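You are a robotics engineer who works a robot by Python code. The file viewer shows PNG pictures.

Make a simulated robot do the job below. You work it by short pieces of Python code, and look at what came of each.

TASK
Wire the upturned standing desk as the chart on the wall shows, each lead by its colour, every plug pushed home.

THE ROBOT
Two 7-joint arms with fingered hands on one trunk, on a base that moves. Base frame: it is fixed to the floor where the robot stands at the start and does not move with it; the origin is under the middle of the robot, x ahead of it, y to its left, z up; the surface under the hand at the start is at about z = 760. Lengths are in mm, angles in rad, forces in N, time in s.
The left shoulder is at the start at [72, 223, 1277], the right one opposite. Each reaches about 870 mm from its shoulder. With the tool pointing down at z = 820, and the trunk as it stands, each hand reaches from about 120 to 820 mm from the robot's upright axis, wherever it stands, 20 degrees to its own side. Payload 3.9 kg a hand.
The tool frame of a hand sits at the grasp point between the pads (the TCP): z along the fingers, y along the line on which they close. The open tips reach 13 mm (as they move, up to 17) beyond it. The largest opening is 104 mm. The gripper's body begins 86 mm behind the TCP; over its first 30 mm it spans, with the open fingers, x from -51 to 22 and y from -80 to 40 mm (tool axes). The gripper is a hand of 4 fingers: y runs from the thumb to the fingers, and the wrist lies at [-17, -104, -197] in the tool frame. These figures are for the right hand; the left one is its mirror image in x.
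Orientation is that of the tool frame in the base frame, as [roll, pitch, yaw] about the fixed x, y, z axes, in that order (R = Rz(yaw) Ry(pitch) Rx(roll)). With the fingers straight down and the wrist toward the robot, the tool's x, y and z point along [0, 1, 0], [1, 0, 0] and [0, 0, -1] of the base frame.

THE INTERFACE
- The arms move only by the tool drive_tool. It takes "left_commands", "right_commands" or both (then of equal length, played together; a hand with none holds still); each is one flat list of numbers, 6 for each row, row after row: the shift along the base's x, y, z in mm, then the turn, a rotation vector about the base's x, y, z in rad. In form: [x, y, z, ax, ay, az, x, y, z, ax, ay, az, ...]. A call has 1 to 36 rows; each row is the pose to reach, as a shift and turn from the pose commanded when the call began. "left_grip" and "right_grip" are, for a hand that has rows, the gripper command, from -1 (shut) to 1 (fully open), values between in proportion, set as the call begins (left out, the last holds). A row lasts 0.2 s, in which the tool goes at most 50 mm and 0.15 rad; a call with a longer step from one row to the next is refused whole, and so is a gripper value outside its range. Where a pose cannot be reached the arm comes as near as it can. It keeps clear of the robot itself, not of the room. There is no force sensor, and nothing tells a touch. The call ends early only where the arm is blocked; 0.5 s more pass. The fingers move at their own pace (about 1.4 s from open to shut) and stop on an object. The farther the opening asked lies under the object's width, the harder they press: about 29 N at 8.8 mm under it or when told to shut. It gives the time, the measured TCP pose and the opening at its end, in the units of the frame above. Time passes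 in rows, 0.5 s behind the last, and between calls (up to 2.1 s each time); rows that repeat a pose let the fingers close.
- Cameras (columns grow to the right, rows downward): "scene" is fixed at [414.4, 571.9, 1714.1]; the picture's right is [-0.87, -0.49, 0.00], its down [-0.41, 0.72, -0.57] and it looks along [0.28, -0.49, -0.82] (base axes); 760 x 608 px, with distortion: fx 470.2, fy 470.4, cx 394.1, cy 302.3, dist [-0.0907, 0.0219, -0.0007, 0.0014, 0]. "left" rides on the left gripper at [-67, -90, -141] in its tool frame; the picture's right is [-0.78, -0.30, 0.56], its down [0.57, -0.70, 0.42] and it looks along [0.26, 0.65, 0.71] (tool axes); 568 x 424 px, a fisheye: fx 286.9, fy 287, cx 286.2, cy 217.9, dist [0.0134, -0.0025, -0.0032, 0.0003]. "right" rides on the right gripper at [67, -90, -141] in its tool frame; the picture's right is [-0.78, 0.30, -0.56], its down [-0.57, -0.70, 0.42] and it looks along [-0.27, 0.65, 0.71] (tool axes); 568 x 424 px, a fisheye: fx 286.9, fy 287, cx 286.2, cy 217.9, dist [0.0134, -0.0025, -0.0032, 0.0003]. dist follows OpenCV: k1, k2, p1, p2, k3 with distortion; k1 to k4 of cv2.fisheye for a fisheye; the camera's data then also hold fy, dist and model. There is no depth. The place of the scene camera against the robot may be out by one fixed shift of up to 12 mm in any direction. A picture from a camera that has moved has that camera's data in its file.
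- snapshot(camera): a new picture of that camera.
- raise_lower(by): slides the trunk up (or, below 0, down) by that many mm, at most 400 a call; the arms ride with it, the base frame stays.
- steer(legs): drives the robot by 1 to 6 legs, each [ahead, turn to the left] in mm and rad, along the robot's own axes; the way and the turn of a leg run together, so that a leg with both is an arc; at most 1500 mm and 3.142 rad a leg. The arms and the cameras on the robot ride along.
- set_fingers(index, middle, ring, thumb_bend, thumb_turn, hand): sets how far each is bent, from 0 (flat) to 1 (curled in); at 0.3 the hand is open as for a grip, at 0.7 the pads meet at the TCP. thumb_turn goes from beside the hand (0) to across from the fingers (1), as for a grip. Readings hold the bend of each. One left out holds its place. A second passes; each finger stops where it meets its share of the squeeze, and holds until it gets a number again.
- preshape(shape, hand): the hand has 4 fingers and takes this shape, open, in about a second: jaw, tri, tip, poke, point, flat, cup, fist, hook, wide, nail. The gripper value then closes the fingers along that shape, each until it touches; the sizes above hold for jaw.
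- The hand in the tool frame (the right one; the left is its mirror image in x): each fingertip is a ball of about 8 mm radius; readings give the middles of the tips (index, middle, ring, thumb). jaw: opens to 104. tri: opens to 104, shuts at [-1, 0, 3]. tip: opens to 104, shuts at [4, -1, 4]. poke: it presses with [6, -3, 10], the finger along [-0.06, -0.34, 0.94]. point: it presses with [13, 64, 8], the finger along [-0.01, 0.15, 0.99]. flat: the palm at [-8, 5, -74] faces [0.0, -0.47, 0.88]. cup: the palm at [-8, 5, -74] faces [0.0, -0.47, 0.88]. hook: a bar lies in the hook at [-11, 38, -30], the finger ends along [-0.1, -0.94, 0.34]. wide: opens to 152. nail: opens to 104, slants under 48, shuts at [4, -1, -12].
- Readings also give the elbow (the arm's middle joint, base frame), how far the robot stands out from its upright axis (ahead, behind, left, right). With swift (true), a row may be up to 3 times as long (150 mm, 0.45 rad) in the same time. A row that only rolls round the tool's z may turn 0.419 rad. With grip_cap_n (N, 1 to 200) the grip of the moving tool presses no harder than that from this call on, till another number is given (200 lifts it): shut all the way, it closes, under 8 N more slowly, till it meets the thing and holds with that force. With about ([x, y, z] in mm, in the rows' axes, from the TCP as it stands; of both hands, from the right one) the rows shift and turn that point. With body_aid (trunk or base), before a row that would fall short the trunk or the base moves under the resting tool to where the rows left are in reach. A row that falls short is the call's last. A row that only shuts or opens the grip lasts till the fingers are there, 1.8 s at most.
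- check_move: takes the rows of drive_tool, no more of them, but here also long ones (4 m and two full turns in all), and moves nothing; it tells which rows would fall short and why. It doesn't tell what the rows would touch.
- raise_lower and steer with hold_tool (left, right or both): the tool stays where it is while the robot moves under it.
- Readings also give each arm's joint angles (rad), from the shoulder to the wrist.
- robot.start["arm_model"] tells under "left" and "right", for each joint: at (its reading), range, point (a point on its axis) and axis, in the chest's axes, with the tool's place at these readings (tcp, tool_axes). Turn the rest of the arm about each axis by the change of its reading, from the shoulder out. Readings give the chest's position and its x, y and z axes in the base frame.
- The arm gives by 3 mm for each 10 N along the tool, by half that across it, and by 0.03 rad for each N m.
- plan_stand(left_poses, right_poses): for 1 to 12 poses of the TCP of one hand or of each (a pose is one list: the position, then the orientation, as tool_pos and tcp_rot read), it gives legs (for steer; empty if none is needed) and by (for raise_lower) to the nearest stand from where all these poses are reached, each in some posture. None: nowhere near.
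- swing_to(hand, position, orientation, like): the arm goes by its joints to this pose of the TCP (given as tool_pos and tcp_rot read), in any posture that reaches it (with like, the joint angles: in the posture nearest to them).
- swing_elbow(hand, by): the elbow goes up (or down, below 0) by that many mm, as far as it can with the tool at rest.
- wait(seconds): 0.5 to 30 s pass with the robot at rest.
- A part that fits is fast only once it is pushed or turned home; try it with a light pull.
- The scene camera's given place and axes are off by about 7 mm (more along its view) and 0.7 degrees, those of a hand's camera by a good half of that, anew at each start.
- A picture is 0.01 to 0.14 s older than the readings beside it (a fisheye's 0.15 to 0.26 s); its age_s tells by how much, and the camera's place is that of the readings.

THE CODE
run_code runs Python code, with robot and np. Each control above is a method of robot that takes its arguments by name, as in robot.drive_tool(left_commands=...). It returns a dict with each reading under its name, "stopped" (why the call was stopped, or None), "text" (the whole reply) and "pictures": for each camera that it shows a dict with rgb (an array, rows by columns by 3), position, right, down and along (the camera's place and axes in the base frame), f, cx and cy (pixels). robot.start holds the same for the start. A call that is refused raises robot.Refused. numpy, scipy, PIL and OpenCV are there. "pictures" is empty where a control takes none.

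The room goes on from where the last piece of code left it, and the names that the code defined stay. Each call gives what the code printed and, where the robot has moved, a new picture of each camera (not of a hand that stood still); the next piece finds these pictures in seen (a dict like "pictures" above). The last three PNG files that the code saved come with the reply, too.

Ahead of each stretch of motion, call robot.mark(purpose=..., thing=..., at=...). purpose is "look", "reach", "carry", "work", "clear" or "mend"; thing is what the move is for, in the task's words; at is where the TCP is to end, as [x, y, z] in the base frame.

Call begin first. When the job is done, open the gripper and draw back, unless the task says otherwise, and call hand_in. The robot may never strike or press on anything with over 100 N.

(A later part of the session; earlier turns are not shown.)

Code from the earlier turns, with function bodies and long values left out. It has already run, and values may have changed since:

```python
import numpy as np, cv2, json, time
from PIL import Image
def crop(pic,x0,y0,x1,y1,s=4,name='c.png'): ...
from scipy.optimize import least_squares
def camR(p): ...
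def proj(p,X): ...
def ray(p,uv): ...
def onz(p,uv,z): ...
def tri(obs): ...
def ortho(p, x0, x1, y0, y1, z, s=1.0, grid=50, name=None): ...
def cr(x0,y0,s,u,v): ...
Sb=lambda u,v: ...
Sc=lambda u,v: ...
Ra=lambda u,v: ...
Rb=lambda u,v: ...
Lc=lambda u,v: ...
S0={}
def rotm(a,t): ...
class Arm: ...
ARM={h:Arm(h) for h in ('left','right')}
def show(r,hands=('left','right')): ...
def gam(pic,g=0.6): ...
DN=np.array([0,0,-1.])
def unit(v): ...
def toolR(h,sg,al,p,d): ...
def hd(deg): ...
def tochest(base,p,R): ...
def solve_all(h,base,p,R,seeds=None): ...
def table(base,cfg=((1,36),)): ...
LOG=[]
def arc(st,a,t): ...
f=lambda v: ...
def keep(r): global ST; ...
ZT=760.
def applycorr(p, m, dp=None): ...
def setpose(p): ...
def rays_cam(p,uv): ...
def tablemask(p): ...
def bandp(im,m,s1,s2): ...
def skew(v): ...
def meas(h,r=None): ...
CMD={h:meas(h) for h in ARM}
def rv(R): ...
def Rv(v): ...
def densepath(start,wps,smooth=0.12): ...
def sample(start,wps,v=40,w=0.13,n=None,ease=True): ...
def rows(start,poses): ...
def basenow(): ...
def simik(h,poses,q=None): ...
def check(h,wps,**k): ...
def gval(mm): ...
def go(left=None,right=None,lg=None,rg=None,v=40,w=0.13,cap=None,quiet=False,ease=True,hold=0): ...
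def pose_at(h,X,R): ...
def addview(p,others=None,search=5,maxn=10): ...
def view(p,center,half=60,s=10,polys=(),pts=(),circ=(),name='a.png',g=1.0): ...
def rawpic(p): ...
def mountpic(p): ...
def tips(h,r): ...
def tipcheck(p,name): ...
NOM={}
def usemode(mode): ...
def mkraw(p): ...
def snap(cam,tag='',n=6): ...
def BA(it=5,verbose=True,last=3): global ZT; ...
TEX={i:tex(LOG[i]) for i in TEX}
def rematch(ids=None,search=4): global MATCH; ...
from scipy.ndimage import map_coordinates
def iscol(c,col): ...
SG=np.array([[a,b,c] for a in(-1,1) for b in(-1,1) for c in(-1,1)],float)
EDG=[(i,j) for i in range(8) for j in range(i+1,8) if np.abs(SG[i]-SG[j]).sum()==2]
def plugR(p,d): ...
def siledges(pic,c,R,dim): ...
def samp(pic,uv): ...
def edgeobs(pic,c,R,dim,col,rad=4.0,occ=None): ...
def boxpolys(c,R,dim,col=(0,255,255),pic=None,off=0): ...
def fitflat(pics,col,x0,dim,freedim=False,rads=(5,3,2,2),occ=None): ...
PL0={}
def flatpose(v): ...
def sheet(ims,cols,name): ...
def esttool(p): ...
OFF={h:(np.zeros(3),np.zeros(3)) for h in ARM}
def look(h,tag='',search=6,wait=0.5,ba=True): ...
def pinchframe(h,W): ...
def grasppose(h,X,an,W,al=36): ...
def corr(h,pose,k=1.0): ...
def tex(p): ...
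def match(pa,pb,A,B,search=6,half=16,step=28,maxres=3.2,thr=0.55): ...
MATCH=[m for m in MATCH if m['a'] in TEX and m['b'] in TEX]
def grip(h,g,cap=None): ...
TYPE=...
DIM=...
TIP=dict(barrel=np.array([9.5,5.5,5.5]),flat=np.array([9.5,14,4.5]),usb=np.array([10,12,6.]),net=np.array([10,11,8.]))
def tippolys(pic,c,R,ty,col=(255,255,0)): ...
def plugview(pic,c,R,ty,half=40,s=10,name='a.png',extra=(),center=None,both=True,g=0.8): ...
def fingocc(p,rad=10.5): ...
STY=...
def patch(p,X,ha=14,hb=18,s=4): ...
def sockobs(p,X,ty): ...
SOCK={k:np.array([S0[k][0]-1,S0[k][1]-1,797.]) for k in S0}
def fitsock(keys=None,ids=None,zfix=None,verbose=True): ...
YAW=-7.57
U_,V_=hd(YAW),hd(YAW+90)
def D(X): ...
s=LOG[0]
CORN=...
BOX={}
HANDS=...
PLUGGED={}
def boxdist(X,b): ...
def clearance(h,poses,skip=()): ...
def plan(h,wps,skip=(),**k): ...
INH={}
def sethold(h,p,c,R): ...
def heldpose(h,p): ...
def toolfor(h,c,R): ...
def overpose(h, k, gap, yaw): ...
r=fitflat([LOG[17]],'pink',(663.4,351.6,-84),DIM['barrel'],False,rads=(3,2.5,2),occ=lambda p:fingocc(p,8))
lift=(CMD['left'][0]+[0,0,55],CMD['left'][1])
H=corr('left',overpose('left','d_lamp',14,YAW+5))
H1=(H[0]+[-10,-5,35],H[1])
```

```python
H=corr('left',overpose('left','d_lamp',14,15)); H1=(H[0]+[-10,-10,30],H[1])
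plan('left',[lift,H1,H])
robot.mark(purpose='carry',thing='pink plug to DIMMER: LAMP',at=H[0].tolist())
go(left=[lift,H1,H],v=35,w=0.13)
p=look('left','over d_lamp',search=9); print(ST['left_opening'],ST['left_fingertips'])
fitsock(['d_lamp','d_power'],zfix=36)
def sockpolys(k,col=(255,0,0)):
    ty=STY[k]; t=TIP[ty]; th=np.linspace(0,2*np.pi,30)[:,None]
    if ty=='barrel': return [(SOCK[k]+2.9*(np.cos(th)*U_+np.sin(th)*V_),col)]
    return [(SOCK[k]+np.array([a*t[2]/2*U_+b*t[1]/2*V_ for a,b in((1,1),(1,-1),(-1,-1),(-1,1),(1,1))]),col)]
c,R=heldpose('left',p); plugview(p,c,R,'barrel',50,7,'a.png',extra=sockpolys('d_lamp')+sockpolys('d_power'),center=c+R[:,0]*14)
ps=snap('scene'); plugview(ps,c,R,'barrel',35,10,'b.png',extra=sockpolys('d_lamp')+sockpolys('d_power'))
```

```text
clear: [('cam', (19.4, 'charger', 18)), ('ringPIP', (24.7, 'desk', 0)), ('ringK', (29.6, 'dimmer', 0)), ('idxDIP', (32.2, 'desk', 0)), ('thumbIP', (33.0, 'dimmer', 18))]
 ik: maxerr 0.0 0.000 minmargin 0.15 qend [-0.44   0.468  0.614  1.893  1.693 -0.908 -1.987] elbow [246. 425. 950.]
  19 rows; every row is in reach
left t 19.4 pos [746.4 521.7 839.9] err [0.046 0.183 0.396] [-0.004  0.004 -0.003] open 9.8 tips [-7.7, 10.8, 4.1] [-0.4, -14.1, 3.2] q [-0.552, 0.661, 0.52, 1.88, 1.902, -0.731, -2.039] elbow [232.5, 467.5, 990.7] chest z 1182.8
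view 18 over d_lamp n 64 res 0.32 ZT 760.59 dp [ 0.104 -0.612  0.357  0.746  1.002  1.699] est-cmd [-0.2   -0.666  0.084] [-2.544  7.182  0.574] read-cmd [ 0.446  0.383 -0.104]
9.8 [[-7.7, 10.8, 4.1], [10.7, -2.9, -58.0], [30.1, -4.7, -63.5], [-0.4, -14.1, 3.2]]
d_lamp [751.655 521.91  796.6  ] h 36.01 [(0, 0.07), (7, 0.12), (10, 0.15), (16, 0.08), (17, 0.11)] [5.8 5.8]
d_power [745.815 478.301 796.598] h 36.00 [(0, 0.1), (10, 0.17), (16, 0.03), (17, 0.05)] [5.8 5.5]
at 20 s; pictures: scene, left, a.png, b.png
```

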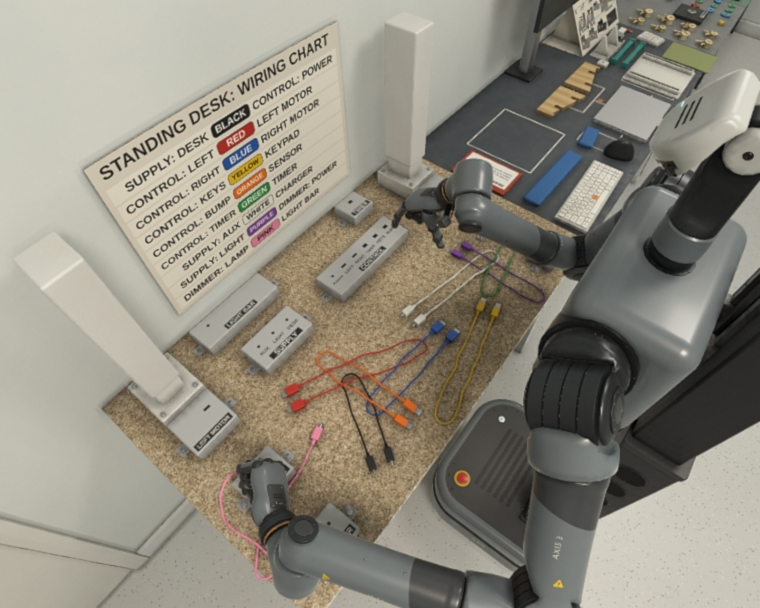

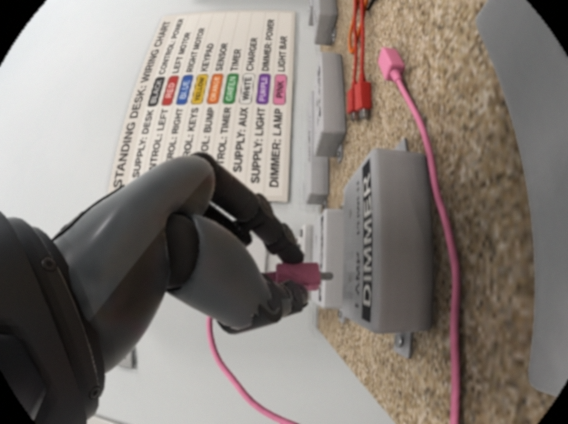

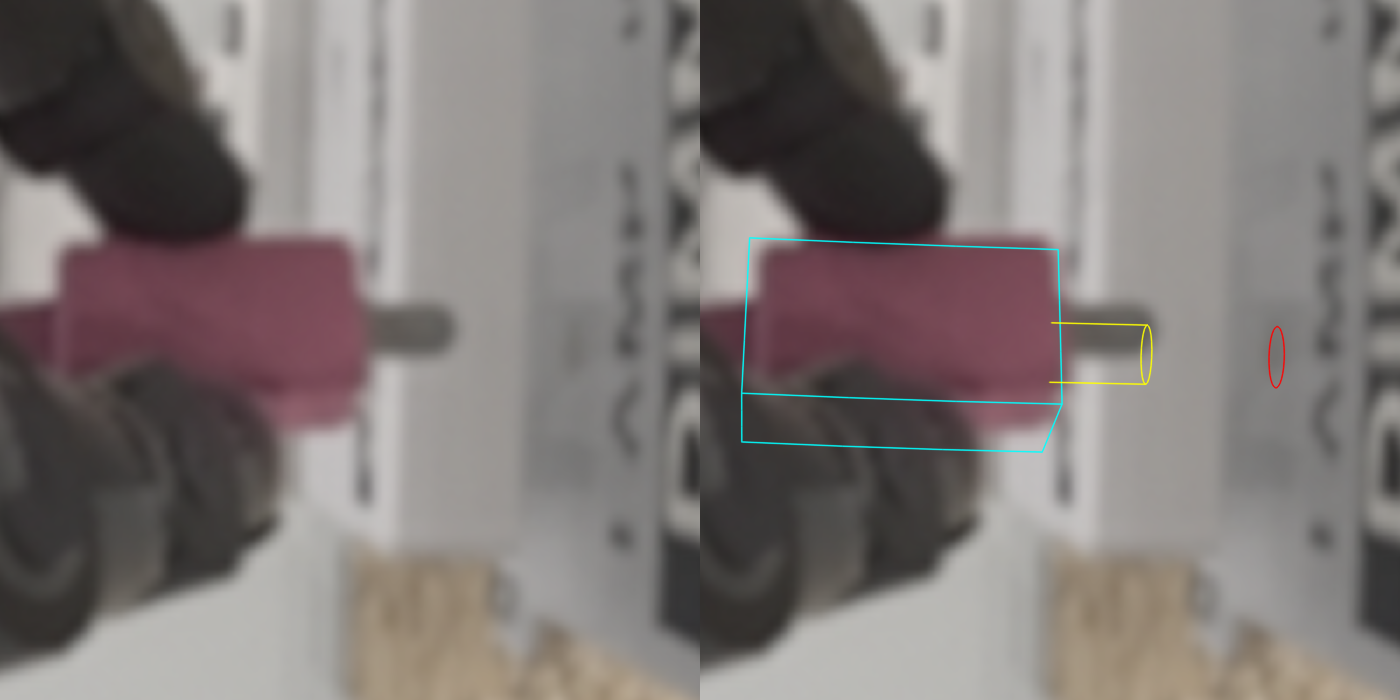

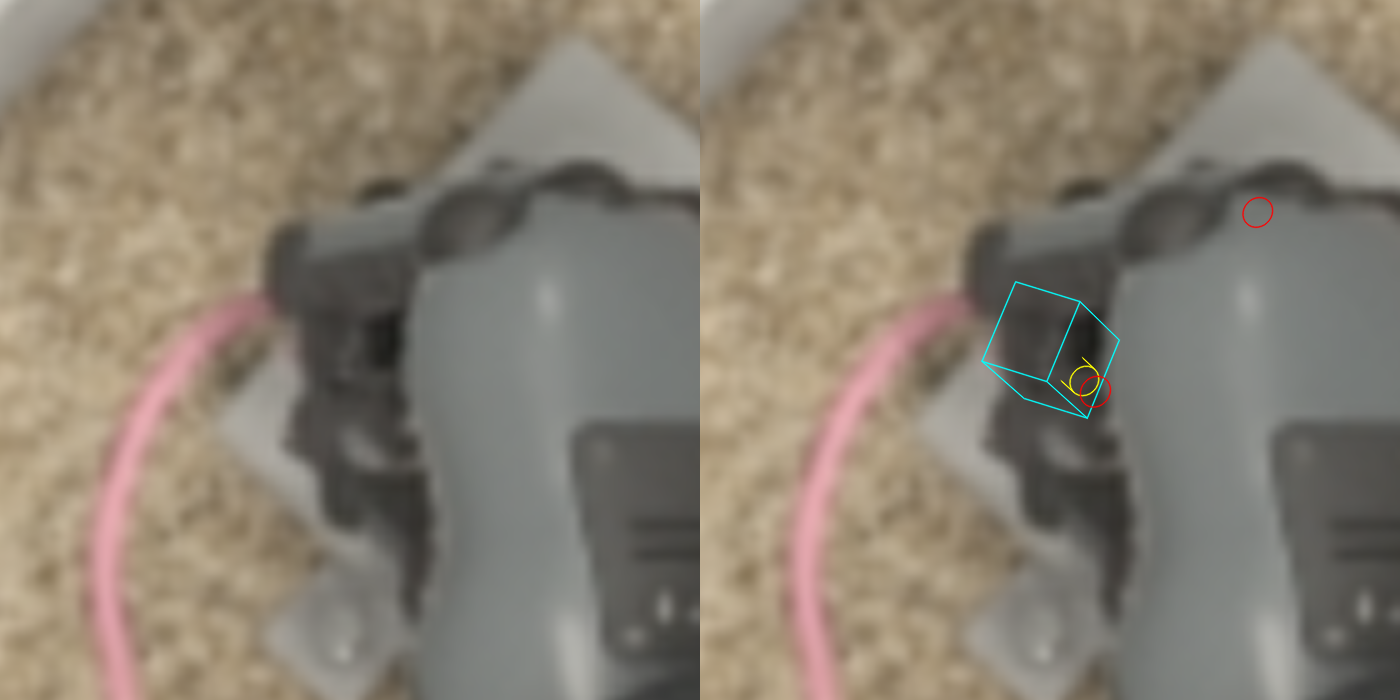

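```python
def gradedge(pic,uv,n,rad,minc=14):
    ts=np.arange(-rad-3.5,rad+3.51,0.25); tg=np.array([-n[1],n[0]])
    prof=np.mean([np.stack([map_coordinates(pic['cub'][k],[(uv[1]+o*tg[1]+ts*n[1]),(uv[0]+o*tg[0]+ts*n[0])],order=3,prefilter=False,mode='nearest') for k in range(3)],-1) for o in(-0.5,0.5)],0)
    Y=prof@np.array([0.299,0.587,0.114]); F=np.c_[Y,0.45*(prof[:,0]-Y),0.45*(prof[:,2]-Y)]
    g=np.gradient(F,axis=0)*4; mag=np.linalg.norm(g,axis=1)
    pk=[i for i in range(1,len(ts)-1) if abs(ts[i])<=rad and mag[i]>=mag[i-1] and mag[i]>mag[i+1]]
    if not pk: return None
    i=max(pk,key=lambda i:mag[i]*np.exp(-0.5*(ts[i]/(rad*0.9))**2))
    if mag[i]<minc/3: return None
    e=g@unit(g[i]); lo=i; hi=i
    while lo>0 and e[lo-1]>0.5*e[i] and e[lo-1]<=e[lo]+1e-6: lo-=1
    while hi<len(ts)-1 and e[hi+1]>0.5*e[i] and e[hi+1]<=e[hi]+1e-6: hi+=1
    w=e[lo:hi+1]-0.5*e[i]; t=(w*ts[lo:hi+1]).sum()/w.sum()
    return t,mag[i],prof[max(i-9,0)],prof[min(i+9,len(ts)-1)]
from scipy.ndimage import spline_filter
def prep(pic):
    if 'cub' not in pic: pic['cub']=[spline_filter(pic['rgb'][...,k].astype(np.float32)) for k in range(3)]
RB=1.0  # rounding of the body's edges
def modelpts(pic,c,R,ty,tipw=1.0,cut=None):
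    # points (plug frame) on the visible outline, with the edge's direction and a kind
    dm=DIM[ty]; t=TIP[ty]; cl=R.T@(pic['position']-c); out=[]; px=np.linalg.norm(cl)/pic['f']
    def box(ce,dim,rb,kind):
        l=cl-ce; vis={(k,s):s*l[k]>dim[k]/2 for k in range(3) for s in(-1,1)}
        for i,j in EDG:
            ks=[k for k in range(3) if SG[i][k]==SG[j][k]]; ax=[k for k in range(3) if k not in ks][0]; f=[vis[(k,int(SG[i][k]))] for k in ks]
            if not any(f): continue
            if kind=='tip' and ax!=0 and SG[i][0]<0: continue
            e=np.eye(3)[ax]; m=max(rb+1.2*px,1.2); L=dim[ax]-2*m
            if L<=0: continue
            sil=f[0]!=f[1]
            for s_ in np.linspace(-L/2,L/2,max(2,int(L/(1.3*px)))):
                X=SG[i]*(dim/2-rb); X[ax]=s_
                if sil:
                    nn=unit(np.cross(e,l-X)); nn*=np.sign(nn@(SG[i]*(1-e)))
                else: nn=unit(SG[i]*(1-e))
                out.append((ce+X+rb*nn,e,nn,kind if sil else kind+'in'))
    box(np.zeros(3),dm,RB,'body')
    if tipw:
        if ty=='barrel':
            e=np.eye(3)[0]; n=unit(np.cross(e,cl))
            for s_ in np.linspace(2.0,t[0]-2.0,6):
                for sg in(-1,1): out.append((e*(dm[0]/2+s_)+sg*n*t[1]/2,e,sg*n,'tip'))
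        else: box(np.array([dm[0]/2+t[0]/2,0,0]),t,0.3,'tip')
    res=[]
    for X,e,nn,kind in out:
        if kind.startswith('tip'):
            dv=cl-X; tt=(dm[0]/2+1.5*px-X[0])/dv[0] if dv[0]<0 else -1
            if X[0]<dm[0]/2+1.5*px: continue
            if tt>0 and np.all(np.abs((X+dv*tt)[1:])<dm[1:]/2+px): continue
        if cut is not None and cut(c+R@X): continue
        res.append((X,e,nn,kind))
    return res
def getedges(pic,c,R,ty,col,rad,occ=None,tipw=1.0,inner=True):
    prep(pic); O=[]; dm=DIM[ty]; t=TIP[ty]
    ax=proj(pic,np.array([c-R[:,0]*60,c+R[:,0]*30])); an=unit([ax[1,1]-ax[0,1],ax[0,0]-ax[1,0]]); px=np.linalg.norm(pic['position']-c)/pic['f']
    for X,e,nn,kind in modelpts(pic,c,R,ty,tipw,occ):
        if kind=='tipin' or (kind=='bodyin' and not inner): continue
        W=c+R@X; uv,u2,u3=proj(pic,np.array([W,W+R@e*0.5,W+R@nn*0.5]))
        if np.linalg.norm(u2-uv)*px<0.15 or uv.min()<8 or uv[0]>pic['rgb'].shape[1]-8 or uv[1]>pic['rgb'].shape[0]-8: continue
        n=unit([u2[1]-uv[1],uv[0]-u2[0]])
        if kind!='bodyin' and n@(u3-uv)<0: n=-n
        if kind.startswith('body') and e[0]==0 and X[0]<0 and abs((uv-proj(pic,c-R[:,0]*dm[0]/2))@an)*px<4.6: continue
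        o=gradedge(pic,uv,n,min(rad,1.8) if kind=='bodyin' else rad,minc=7 if kind=='bodyin' else 14)
        if o is None: continue
        if kind=='body' and (not iscol(o[2],col) or (iscol(o[3],col) and col not in('white','black'))): continue
        if kind=='bodyin' and not (iscol(o[2],col) and iscol(o[3],col)): continue
        w=min(1,o[1]/12)*dict(body=1,bodyin=0.4,tip=tipw)[kind]
        O.append((X,n,uv+n*o[0],w,kind))
    return O
def fitpose(pics,col,c,R,prior,rads=(5,3,2,1.5),occs=None,tipw=1.0,sig=0.35):
    ty=TYPE[col]; v=np.zeros(6); c0,R0=c,R
    un=lambda v:(c0+R0@v[:3],R0@Rv(v[3:]))
    for it,rad in enumerate(rads):
        O=[(p,getedges(p,*un(v),ty,col,rad,occ=(occs[i] if occs else None),tipw=tipw if it else 0,inner=it>1)) for i,p in enumerate(pics)]
        A=[(p,np.array([o[0] for o in ob]),np.array([o[1] for o in ob]),np.array([o[2] for o in ob]),np.array([o[3] for o in ob])) for p,ob in O if len(ob)]
        ew=[np.ones(len(a[1])) for a in A]
        for k in range(3):
            def ed(v):
                c,R=un(v); return [((proj(p,c+X@R.T)-Q)*Nn).sum(1) for p,X,Nn,Q,w in A]
            f=lambda v:np.concatenate([e*a[4]*w/sig for e,a,w in zip(ed(v),A,ew)]+[prior(*un(v))])
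            s=least_squares(f,v,x_scale=[1,1,1,.05,.05,.05]); v=s.x; ew=[1/np.sqrt(1+(e/(0.15*rad+0.1))**2) for e in ed(v)]
    C=np.linalg.inv(s.jac.T@s.jac); Jt=np.c_[np.eye(3),-skew(np.array([DIM[ty][0]/2+TIP[ty][0],0,0]))]
    return un(v),dict(O=O,res=np.median(np.abs(np.concatenate(ed(v)))),n=[len(a[1]) for a in A],sdtip=np.sqrt(np.diag(Jt@C@Jt.T)),sdrot=np.degrees(np.sqrt(np.diag(C))[3:]),v=v)
def drawedges(im,geo,O):
    x0,y0,s=geo
    for X,n,q,w,kind in O:
        u=(q-[x0,y0]+0.5)*s-0.5; cv2.circle(im,(int(round(u[0])),int(round(u[1]))),2,(0,255,0) if kind=='body' else (255,128,0),-1)
def fitview(pic,c,R,ty,O,half=36,s=10,extra=(),name='a.png',center=None,g=0.8):
    ce=c+R[:,0]*6 if center is None else center
    a,geo=view(pic,ce,half,s,polys=boxpolys(c,R,DIM[ty],pic=pic)+tippolys(pic,c,R,ty)+list(extra),name=None,g=g); b=view(pic,ce,half,s,name=None,g=g)[0]; drawedges(b,geo,O)
    im=np.hstack([b,a])
    if name: Image.fromarray(im).save(name)
    return im
def flatprior(ty,sz=0.1,sr=0.005):
    return lambda c,R: np.array([(c[2]-ZT-DIM[ty][2]/2)/sz,R[2,0]/sr,R[2,1]/sr])
def thumbocc(p,extra=0):
    h=p['cam']; t,R=esttool(p); T=t+np.array(p['r'][h+'_fingertips'])@R.T
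    B=[(T[0],7.5+extra),(T[3],9+extra)]+[(T[3]+R@np.array(o),r_+extra) for o,r_ in (([0,-5,-9],12),([0,-10,-18],13),([0,-14,-30],17))]
    def occ(X):
        a=unit(X-p['position'])
        return any(np.linalg.norm((c-p['position'])-a*((c-p['position'])@a))<r_ for c,r_ in B)
    return occ
# calibrate the body size on the close view of the plug lying flat, with the other views
for dm in ([28,15,13],[27.5,15,12.5],[28,15,12],[27.5,14.5,12.5],[28,14,13],[28,14,14],[28,15,14]):
    DIM['barrel']=np.array(dm,float); v=PL0['pinkB']
    (c,R),inf=fitpose([LOG[i] for i in (16,10,7,0)],'pink',np.array([665.5,353.5,ZT+6.5]),plugR(hd(-78),DN),flatprior('barrel'),rads=(3,2,1.5,1.5),tipw=0.5)
    (c2,R2),inf2=fitpose([LOG[i] for i in (11,8,10,2,0)],'white',np.array([688,13,ZT+6.5]),plugR(hd(73),DN),flatprior('barrel'),rads=(3,2,1.5,1.5),tipw=0.5)
    (c3,R3),inf3=fitpose([LOG[i] for i in (11,8,2,0)],'purple',np.array([662,-207,ZT+6.5]),plugR(hd(-8),DN),flatprior('barrel'),rads=(3,2,1.5,1.5),tipw=0.5)
    print(dm,c,round(inf['res'],3),inf['n'],c2,round(inf2['res'],3),inf2['n'],c3,round(inf3['res'],3),inf3['n'])
    if dm==[28,15,13]:
        fitview(LOG[16],c,R,'barrel',inf['O'][0][1],32,11,name='a.png'); fitview(LOG[11],c2,R2,'barrel',inf2['O'][0][1],28,12,name='b.png'); fitview(LOG[11],c3,R3,'barrel',inf3['O'][0][1],28,12,name='c.png')
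```

```text
[28, 15, 13] [665.058 353.803 767.055] 0.268 [128, 50, 37, 25] [686.207  11.934 767.097] 0.282 [56, 38, 36, 44, 26] [ 661.044 -207.647  767.078] 0.272 [64, 37, 30, 17]
[27.5, 15, 12.5] [665.137 353.761 766.895] 0.363 [127, 49, 34, 25] [686.364  12.149 766.889] 0.269 [60, 38, 36, 45, 26] [ 661.386 -207.849  766.834] 0.255 [63, 36, 28, 17]
[28, 15, 12] [665.35  353.789 766.632] 0.318 [125, 47, 35, 25] [686.432  12.006 766.658] 0.295 [65, 38, 37, 42, 25] [ 661.3   -207.957  766.591] 0.256 [62, 32, 28, 17]
[27.5, 14.5, 12.5] [665.323 353.637 766.908] 0.392 [121, 50, 34, 25] [686.497  12.113 766.877] 0.353 [66, 38, 39, 43, 26] [ 661.378 -207.827  766.835] 0.339 [62, 35, 28, 17]
[28, 14, 13] [665.307 353.77  767.146] 0.318 [106, 54, 39, 25] [686.433  11.831 767.105] 0.423 [65, 39, 41, 42, 27] [ 661.121 -207.666  767.089] 0.407 [61, 33, 30, 17]
[28, 14, 14] [664.976 353.803 767.573] 0.302 [110, 53, 38, 24] [686.11   11.723 767.579] 0.5 [65, 37, 42, 41, 28] [ 660.943 -207.376  767.583] 0.407 [62, 36, 29, 16]
[28, 15, 14] [664.8   353.826 767.461] 0.314 [132, 50, 36, 24] [686.015  11.773 767.557] 0.289 [52, 38, 39, 43, 26] [ 660.522 -207.318  767.568] 0.334 [67, 37, 31, 15]
at 20 s; pictures: a.png, b.png, c.png
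```

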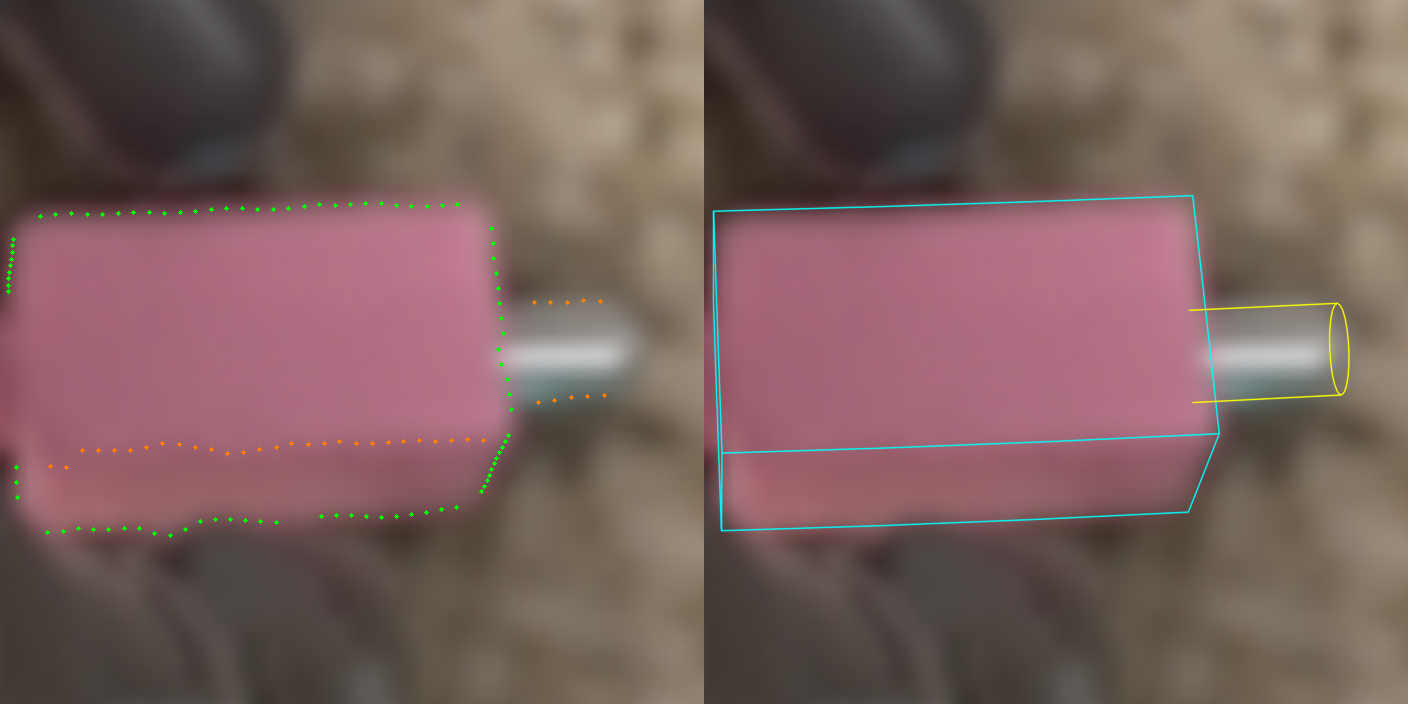

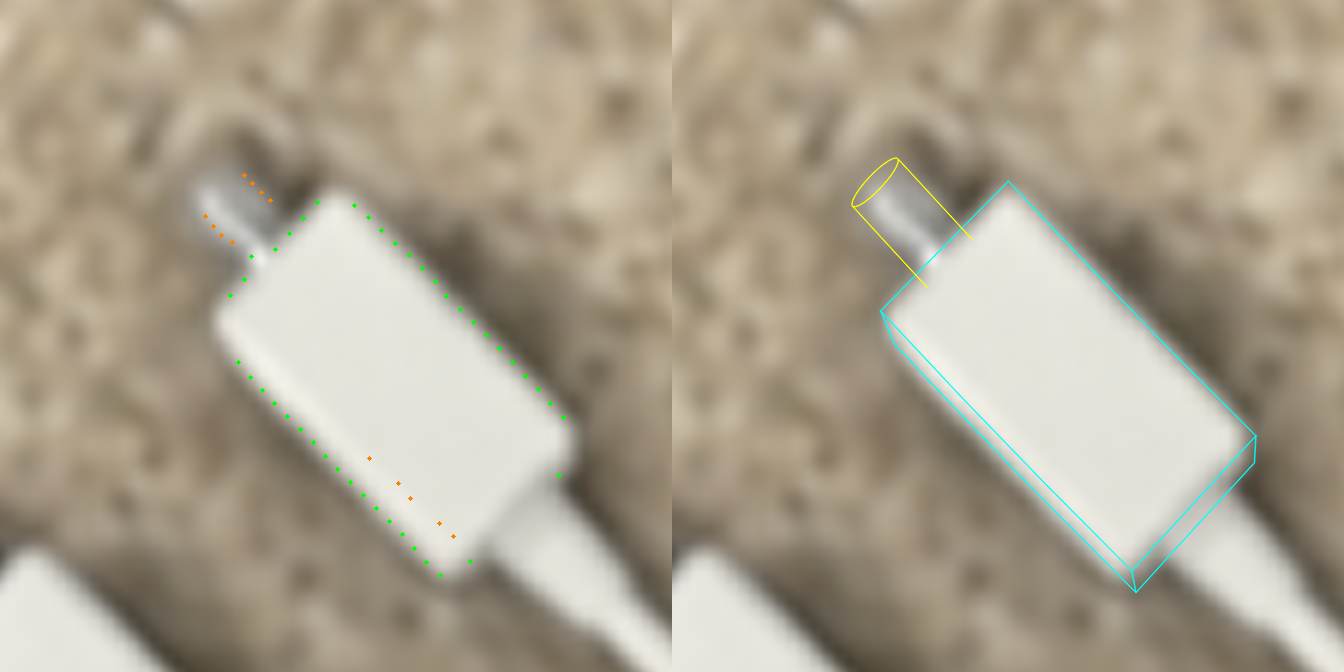

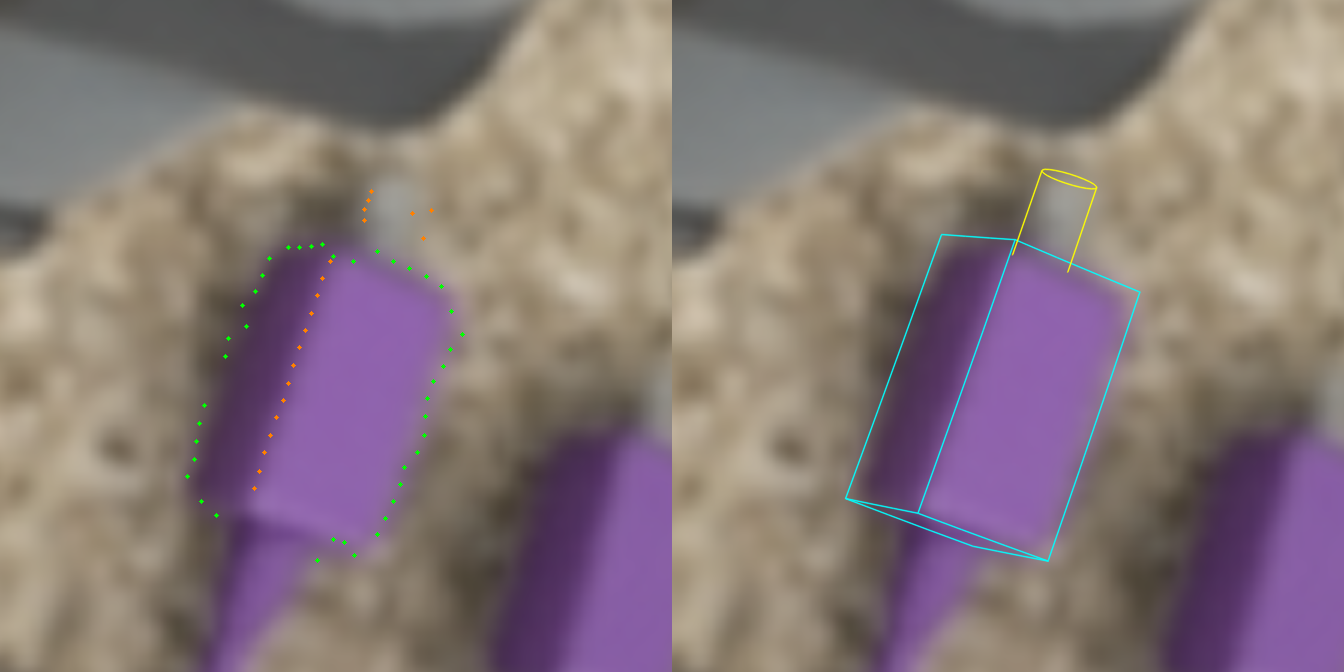

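```python
DIM['barrel']=np.array([28,15,13.])
def dense(p,search=3,step=14,half=12,k=7):
    global MATCH
    i=p['id']; TEX[i]=T=tex(p); MATCH=[m for m in MATCH if i not in(m['a'],m['b'])]
    good=(T[1]>0)&(T[2]<2.6); sc=[]
    for j,U in TEX.items():
        if j!=i: sc.append((((good[::6,::6]&(U[1][::6,::6]>0))/np.maximum(np.maximum(U[2][::6,::6],T[2][::6,::6]),0.9)**2).sum(),j))
    for s_,j in sorted(sc,reverse=True)[:k]:
        m=match(LOG[j],p,TEX[j],T,search=search,step=step,half=half,thr=0.6)
        if m: m['w']=m['w']*0.7; MATCH.append(m)
def report(p):
    h=p['cam']; t,R=esttool(p); OFF[h]=(t-p['cmd'][0],rv(R@p['cmd'][1].T))
    ms=[m for m in MATCH if p['id'] in (m['a'],m['b'])]
    print('view',p['id'],p['tag'],'n',[len(m['e']) for m in ms],'res %.2f'%(np.median(np.concatenate([m['e'] for m in ms])) if ms else -1),'ZT %.2f'%ZT,'dp',p.get('dp',np.zeros(6))*[1,1,1,1e3,1e3,1e3],'est-cmd',OFF[h][0],OFF[h][1]*1e3,'read-cmd',meas(h,p['r'])[0]-p['cmd'][0])
p=LOG[18]
for k in range(2): dense(p); BA(verbose=0); report(p)
BA(verbose=2); fitsock(['d_lamp','d_power'],zfix=36)
def hold_flat(h,p,col,c,R,name='b.png'):
    ty=TYPE[col]
    (c,R),inf=fitpose([p],col,c,R,flatprior(ty,0.3,0.02),rads=(5,3,2,1.5),occs=[thumbocc(p)],tipw=0.6)
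    sethold(h,p,c,R); t,Rt=esttool(p); T=t+np.array(p['r'][h+'_fingertips'])@Rt.T
    PIN[h]=dict(mid=((T[0]+T[3])/2-c)@R,R=INH[h][1].copy(),col=col)
    print(' flat fit',c,'yaw %.1f'%np.degrees(np.arctan2(R[1,0],R[0,0])),'tilt',np.degrees(R[2,:2]),'res %.2f'%inf['res'],inf['n'])
    fitview(p,c,R,ty,inf['O'][0][1],34,9,name=name); return c,R
PIN={}
def hold_air(h,p,k=None,name='a.png',rads=(6,4,2.5,1.5),sm=(1.5,0.6,0.6),sr=(4,6,5),init=None,others=()):
    col=PIN[h]['col']; ty=TYPE[col]; t,Rt=esttool(p); T=t+np.array(p['r'][h+'_fingertips'])@Rt.T; mid=(T[0]+T[3])/2
    Rp=Rt@PIN[h]['R']; c,R=heldpose(h,p) if init is None else init
    prior=lambda c,R: np.r_[((mid-c)@R-PIN[h]['mid'])/np.array(sm),rv(Rp.T@R)/np.radians(sr)]
    (c,R),inf=fitpose([p]+list(others),col,c,R,prior,rads=rads,occs=[thumbocc(p)]+[None]*len(others))
    sethold(h,p,c,R); tip=c+R[:,0]*(DIM[ty][0]/2+TIP[ty][0])
    print(' air fit res %.2f'%inf['res'],inf['n'],'turn in hand (roll,pitch,yaw)',np.degrees(rv(Rp.T@R)),'slip',(mid-c)@R-PIN[h]['mid'],'sd tip',inf['sdtip'],'sd rot',inf['sdrot'])
    ex=[]
    if k:
        e=tip-SOCK[k]; print(' tip-socket: u %.2f v %.2f up %.2f'%(e@U_,e@V_,e[2]),'lean u %.1f v %.1f deg'%tuple(np.degrees([R[:,0]@U_,R[:,0]@V_])),'yaw-desk %.1f'%(np.degrees(np.arctan2(R[1,2],R[0,2]))-YAW)); ex=sockpolys(k)
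    fitview(p,c,R,ty,inf['O'][0][1],42,8,extra=ex,name=name,center=c+R[:,0]*10); return c,R
hold_flat('left',LOG[17],'pink',np.array([664,352.5,ZT+6.5]),plugR(hd(-84),DN))
hold_air('left',p,'d_lamp');
```

```text
view 18 over d_lamp n [17, 40, 23, 37, 21, 27, 18] res 0.40 ZT 760.79 dp [-0.02  -0.401  0.456  0.562  0.577  0.732] est-cmd [-0.344 -0.629  0.264] [-2.725  6.758 -0.395] read-cmd [ 0.446  0.383 -0.104]
view 18 over d_lamp n [20, 40, 23, 54, 27, 33, 18] res 0.35 ZT 760.82 dp [-0.005 -0.462  0.408  0.5    0.424  0.777] est-cmd [-0.327 -0.682  0.245] [-2.787  6.605 -0.35 ] read-cmd [ 0.446  0.383 -0.104]
median res 0.164 ZT 760.82 +- 0.72
scene [  5.586  -4.475  -1.995 -10.931   1.814  -7.264] [0.737 0.505 1.459 0.275 0.641 0.863]
left [ 0.347 -2.232 -0.728 -8.658  1.538 -1.775] [0.413 0.348 0.837 0.778 0.834 0.973]
right [ 0.391  1.369  3.695  3.177 -4.518 -2.822] [0.468 0.43  0.939 1.222 1.245 1.363]
16 left at pinkB [ 0.652 -0.392 -0.087  1.557  0.07   0.123]
17 left closed pinkB [ 0.873 -0.066  1.387  0.226 -0.637  0.3  ]
18 left over d_lamp [-0.005 -0.462  0.408  0.5    0.424  0.777]
d_lamp [751.229 521.766 796.832] h 36.01 [(0, 0.07), (7, 0.12), (10, 0.15), (16, 0.09), (17, 0.12)] [5.8 5.8]
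d_power [745.431 478.184 796.83 ] h 36.00 [(0, 0.09), (10, 0.17), (16, 0.04), (17, 0.05)] [5.8 5.5]
in hand [-2.341 -0.588  8.366] tips in plug frame [ -1.893 -11.525  -4.401] [-2.542 14.316 -4.706]
 flat fit [663.824 352.953 767.368] yaw -84.0 tilt [-0.471 -0.842] res 0.17 [64]
in hand [-2.683  0.057 10.233] tips in plug frame [ -2.471 -11.217  -6.802] [-4.851 14.535 -4.505]
 air fit res 0.24 [63] turn in hand (roll,pitch,yaw) [ -6.643  -9.858 -10.939] slip [-1.444  0.263 -1.1  ] sd tip [0.091 0.329 0.636] sd rot [1.51  1.414 0.857]
 tip-socket: u 7.03 v -2.37 up 12.57 lean u 13.0 v -4.5 deg yaw-desk 29.0
at 20 s; pictures: b.png, a.png
```

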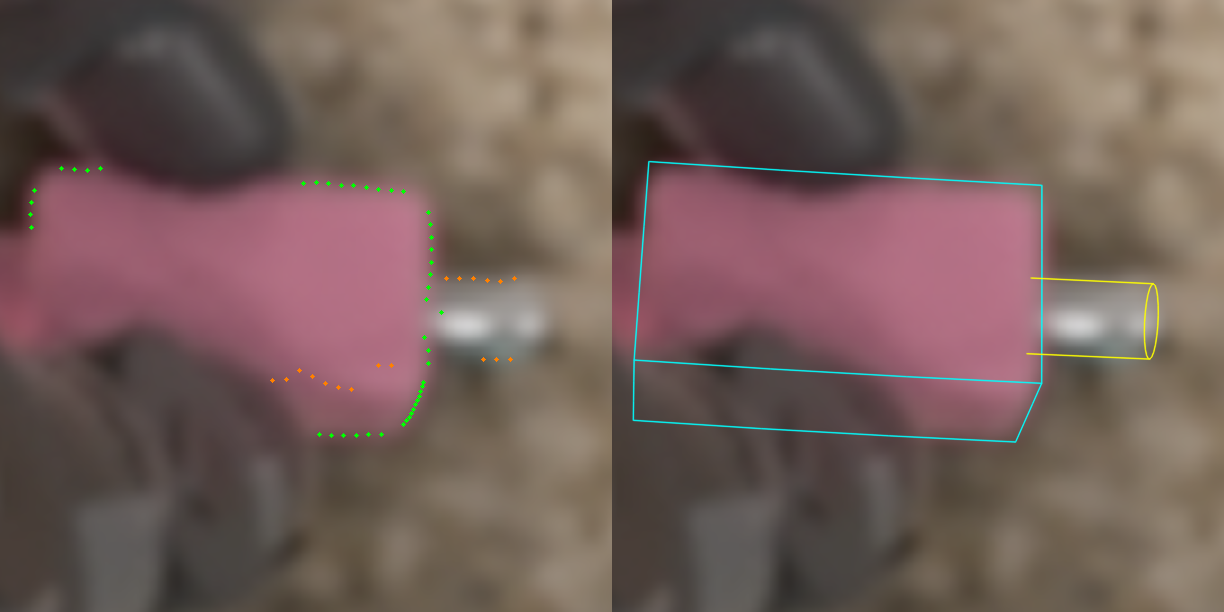

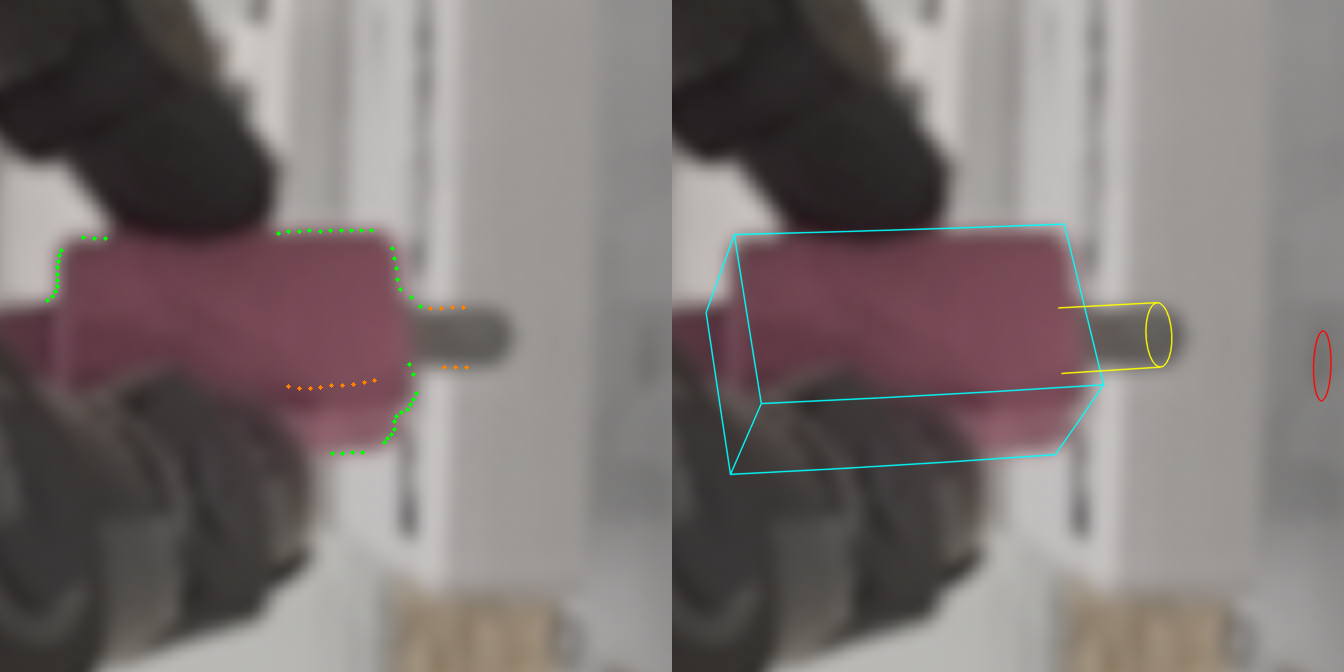

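```python
TIP['barrel']=np.array([9,5.2,5.2]); CH=0.9
def getedges(pic,c,R,ty,col,rad,occ=None,tipw=1.0,inner=True):
    prep(pic); O=[]; dm=DIM[ty]; t=TIP[ty]; cl=R.T@(pic['position']-c); px=np.linalg.norm(cl)/pic['f']; lv=unit(cl); nl=unit(np.cross([1,0,0],lv))
    pts=modelpts(pic,c,R,ty,tipw,occ)
    if tipw and ty=='barrel':
        m=unit(np.array([0,lv[1],lv[2]]))*(-np.sign(lv[0]) if lv[0] else 1)
        for s_ in (-1,0,1):
            X=np.array([dm[0]/2+t[0],0,0])+nl*s_*0.7+m*np.sqrt((t[1]/2-CH)**2-(0.7*s_)**2)
            if occ is None or not occ(c+R@X): pts.append((X,nl,np.array([1.,0,0]),'tipend'))
    tw=(t[1]/2 if ty=='barrel' else abs(nl[1])*t[1]/2+abs(nl[2])*t[2]/2)
    for X,e,nn,kind in pts:
        if kind=='tipin' or (kind=='bodyin' and not inner): continue
        W=c+R@X; uv,u2,u3=proj(pic,np.array([W,W+R@e*0.5,W+R@nn*0.5]))
        if np.linalg.norm(u2-uv)*px<0.15 or uv.min()<8 or uv[0]>pic['rgb'].shape[1]-8 or uv[1]>pic['rgb'].shape[0]-8: continue
        n=unit([u2[1]-uv[1],uv[0]-u2[0]])
        if kind!='bodyin' and n@(u3-uv)<0: n=-n
        w=1
        if kind.startswith('body') and e[0]==0:
            lat=abs(X@nl)
            if X[0]<0 and lat<3.6+2.2*px: continue
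            if X[0]>0 and lat<tw+2*px and lat>tw-2*px: continue
            if X[0]>0 and lat<=tw-2*px: w=0.5
        o=gradedge(pic,uv,n,min(rad,2.0) if kind=='bodyin' else rad,minc=7 if kind=='bodyin' else 14)
        if o is None: continue
        if kind=='body' and (not iscol(o[2],col) or (iscol(o[3],col) and col not in('white','black'))): continue
        if kind=='bodyin' and not (iscol(o[2],col) and iscol(o[3],col)): continue
        w*=min(1,o[1]/12)*dict(body=1,bodyin=0.4,tip=tipw,tipend=1.3*tipw)[kind]
        O.append((X,n,uv+n*o[0],w,kind))
    return O
hold_flat('left',LOG[17],'pink',np.array([664,352.5,ZT+6.5]),plugR(hd(-84),DN))
hold_air('left',p,'d_lamp');
def obspose(h,tcp,az,pitch=0):
    y=hd(az); z=DN*np.cos(np.radians(pitch))+y*np.sin(np.radians(pitch)); y=unit(y-z*(y@z)); return np.array(tcp,float),np.array([np.cross(y,z),y,z]).T
def fakepic(h,pose):
    q={k:LOG[1 if h=='left' else 2][k] for k in('f','fy','cx','cy','dist','model')}; Rc=pose[1]@NOM[h][1]
    q.update(position=pose[0]+pose[1]@NOM[h][0],right=Rc[:,0],down=Rc[:,1],along=Rc[:,2]); return q
O1=obspose('right',[770,170,880],80,10); q=fakepic('right',O1)
print(q['position'])
for k in ('d_lamp','lightbar','lmotor','s_aux','s_desk','charger'): print(k,proj(q,SOCK[k]),np.linalg.norm(SOCK[k]-q['position']).round())
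plan('right',[O1])
```

```text
in hand [-2.304 -0.576  8.365] tips in plug frame [ -1.849 -11.526  -4.432] [-2.492 14.315 -4.734]
 flat fit [663.818 352.985 767.346] yaw -84.0 tilt [-0.295 -0.832] res 0.18 [60]
in hand [-3.116 -0.201  9.515] tips in plug frame [ -2.403 -11.759  -5.225] [-1.777 14.185 -6.005]
 air fit res 0.26 [65] turn in hand (roll,pitch,yaw) [ 0.354  2.885 -4.113] slip [ 0.08  -0.182 -1.032] sd tip [0.098 0.332 0.792] sd rot [1.477 1.342 0.612]
 tip-socket: u 0.25 v -2.25 up 11.98 lean u -1.7 v -3.7 deg yaw-desk 21.2
[ 684.375   70.236 1003.23 ]
d_lamp [260.058 113.124] 501.0
lightbar [402.562 291.053] 482.0
lmotor [338.02 187.67] 493.0
s_aux [345.512 270.531] 376.0
s_desk [342.827 332.438] 326.0
charger [170.1    62.385] 494.0
 clear: [('elbow', (70.2, 'keypad', 2)), ('ringPIP', (116.9, 'supply', 13)), ('idxDIP', (118.7, 'supply', 13)), ('midPIP', (121.7, 'supply', 13)), ('thumbIP', (124.0, 'supply', 13))]
 ik: maxerr 0.0 0.000 minmargin 0.31 qend [ 0.822  0.244 -0.867  1.58   1.127 -1.074 -0.42 ] elbow [ 516. -214. 1004.]
  14 rows; every row is in reach
at 20 s; pictures: scene, b.png, a.png
```

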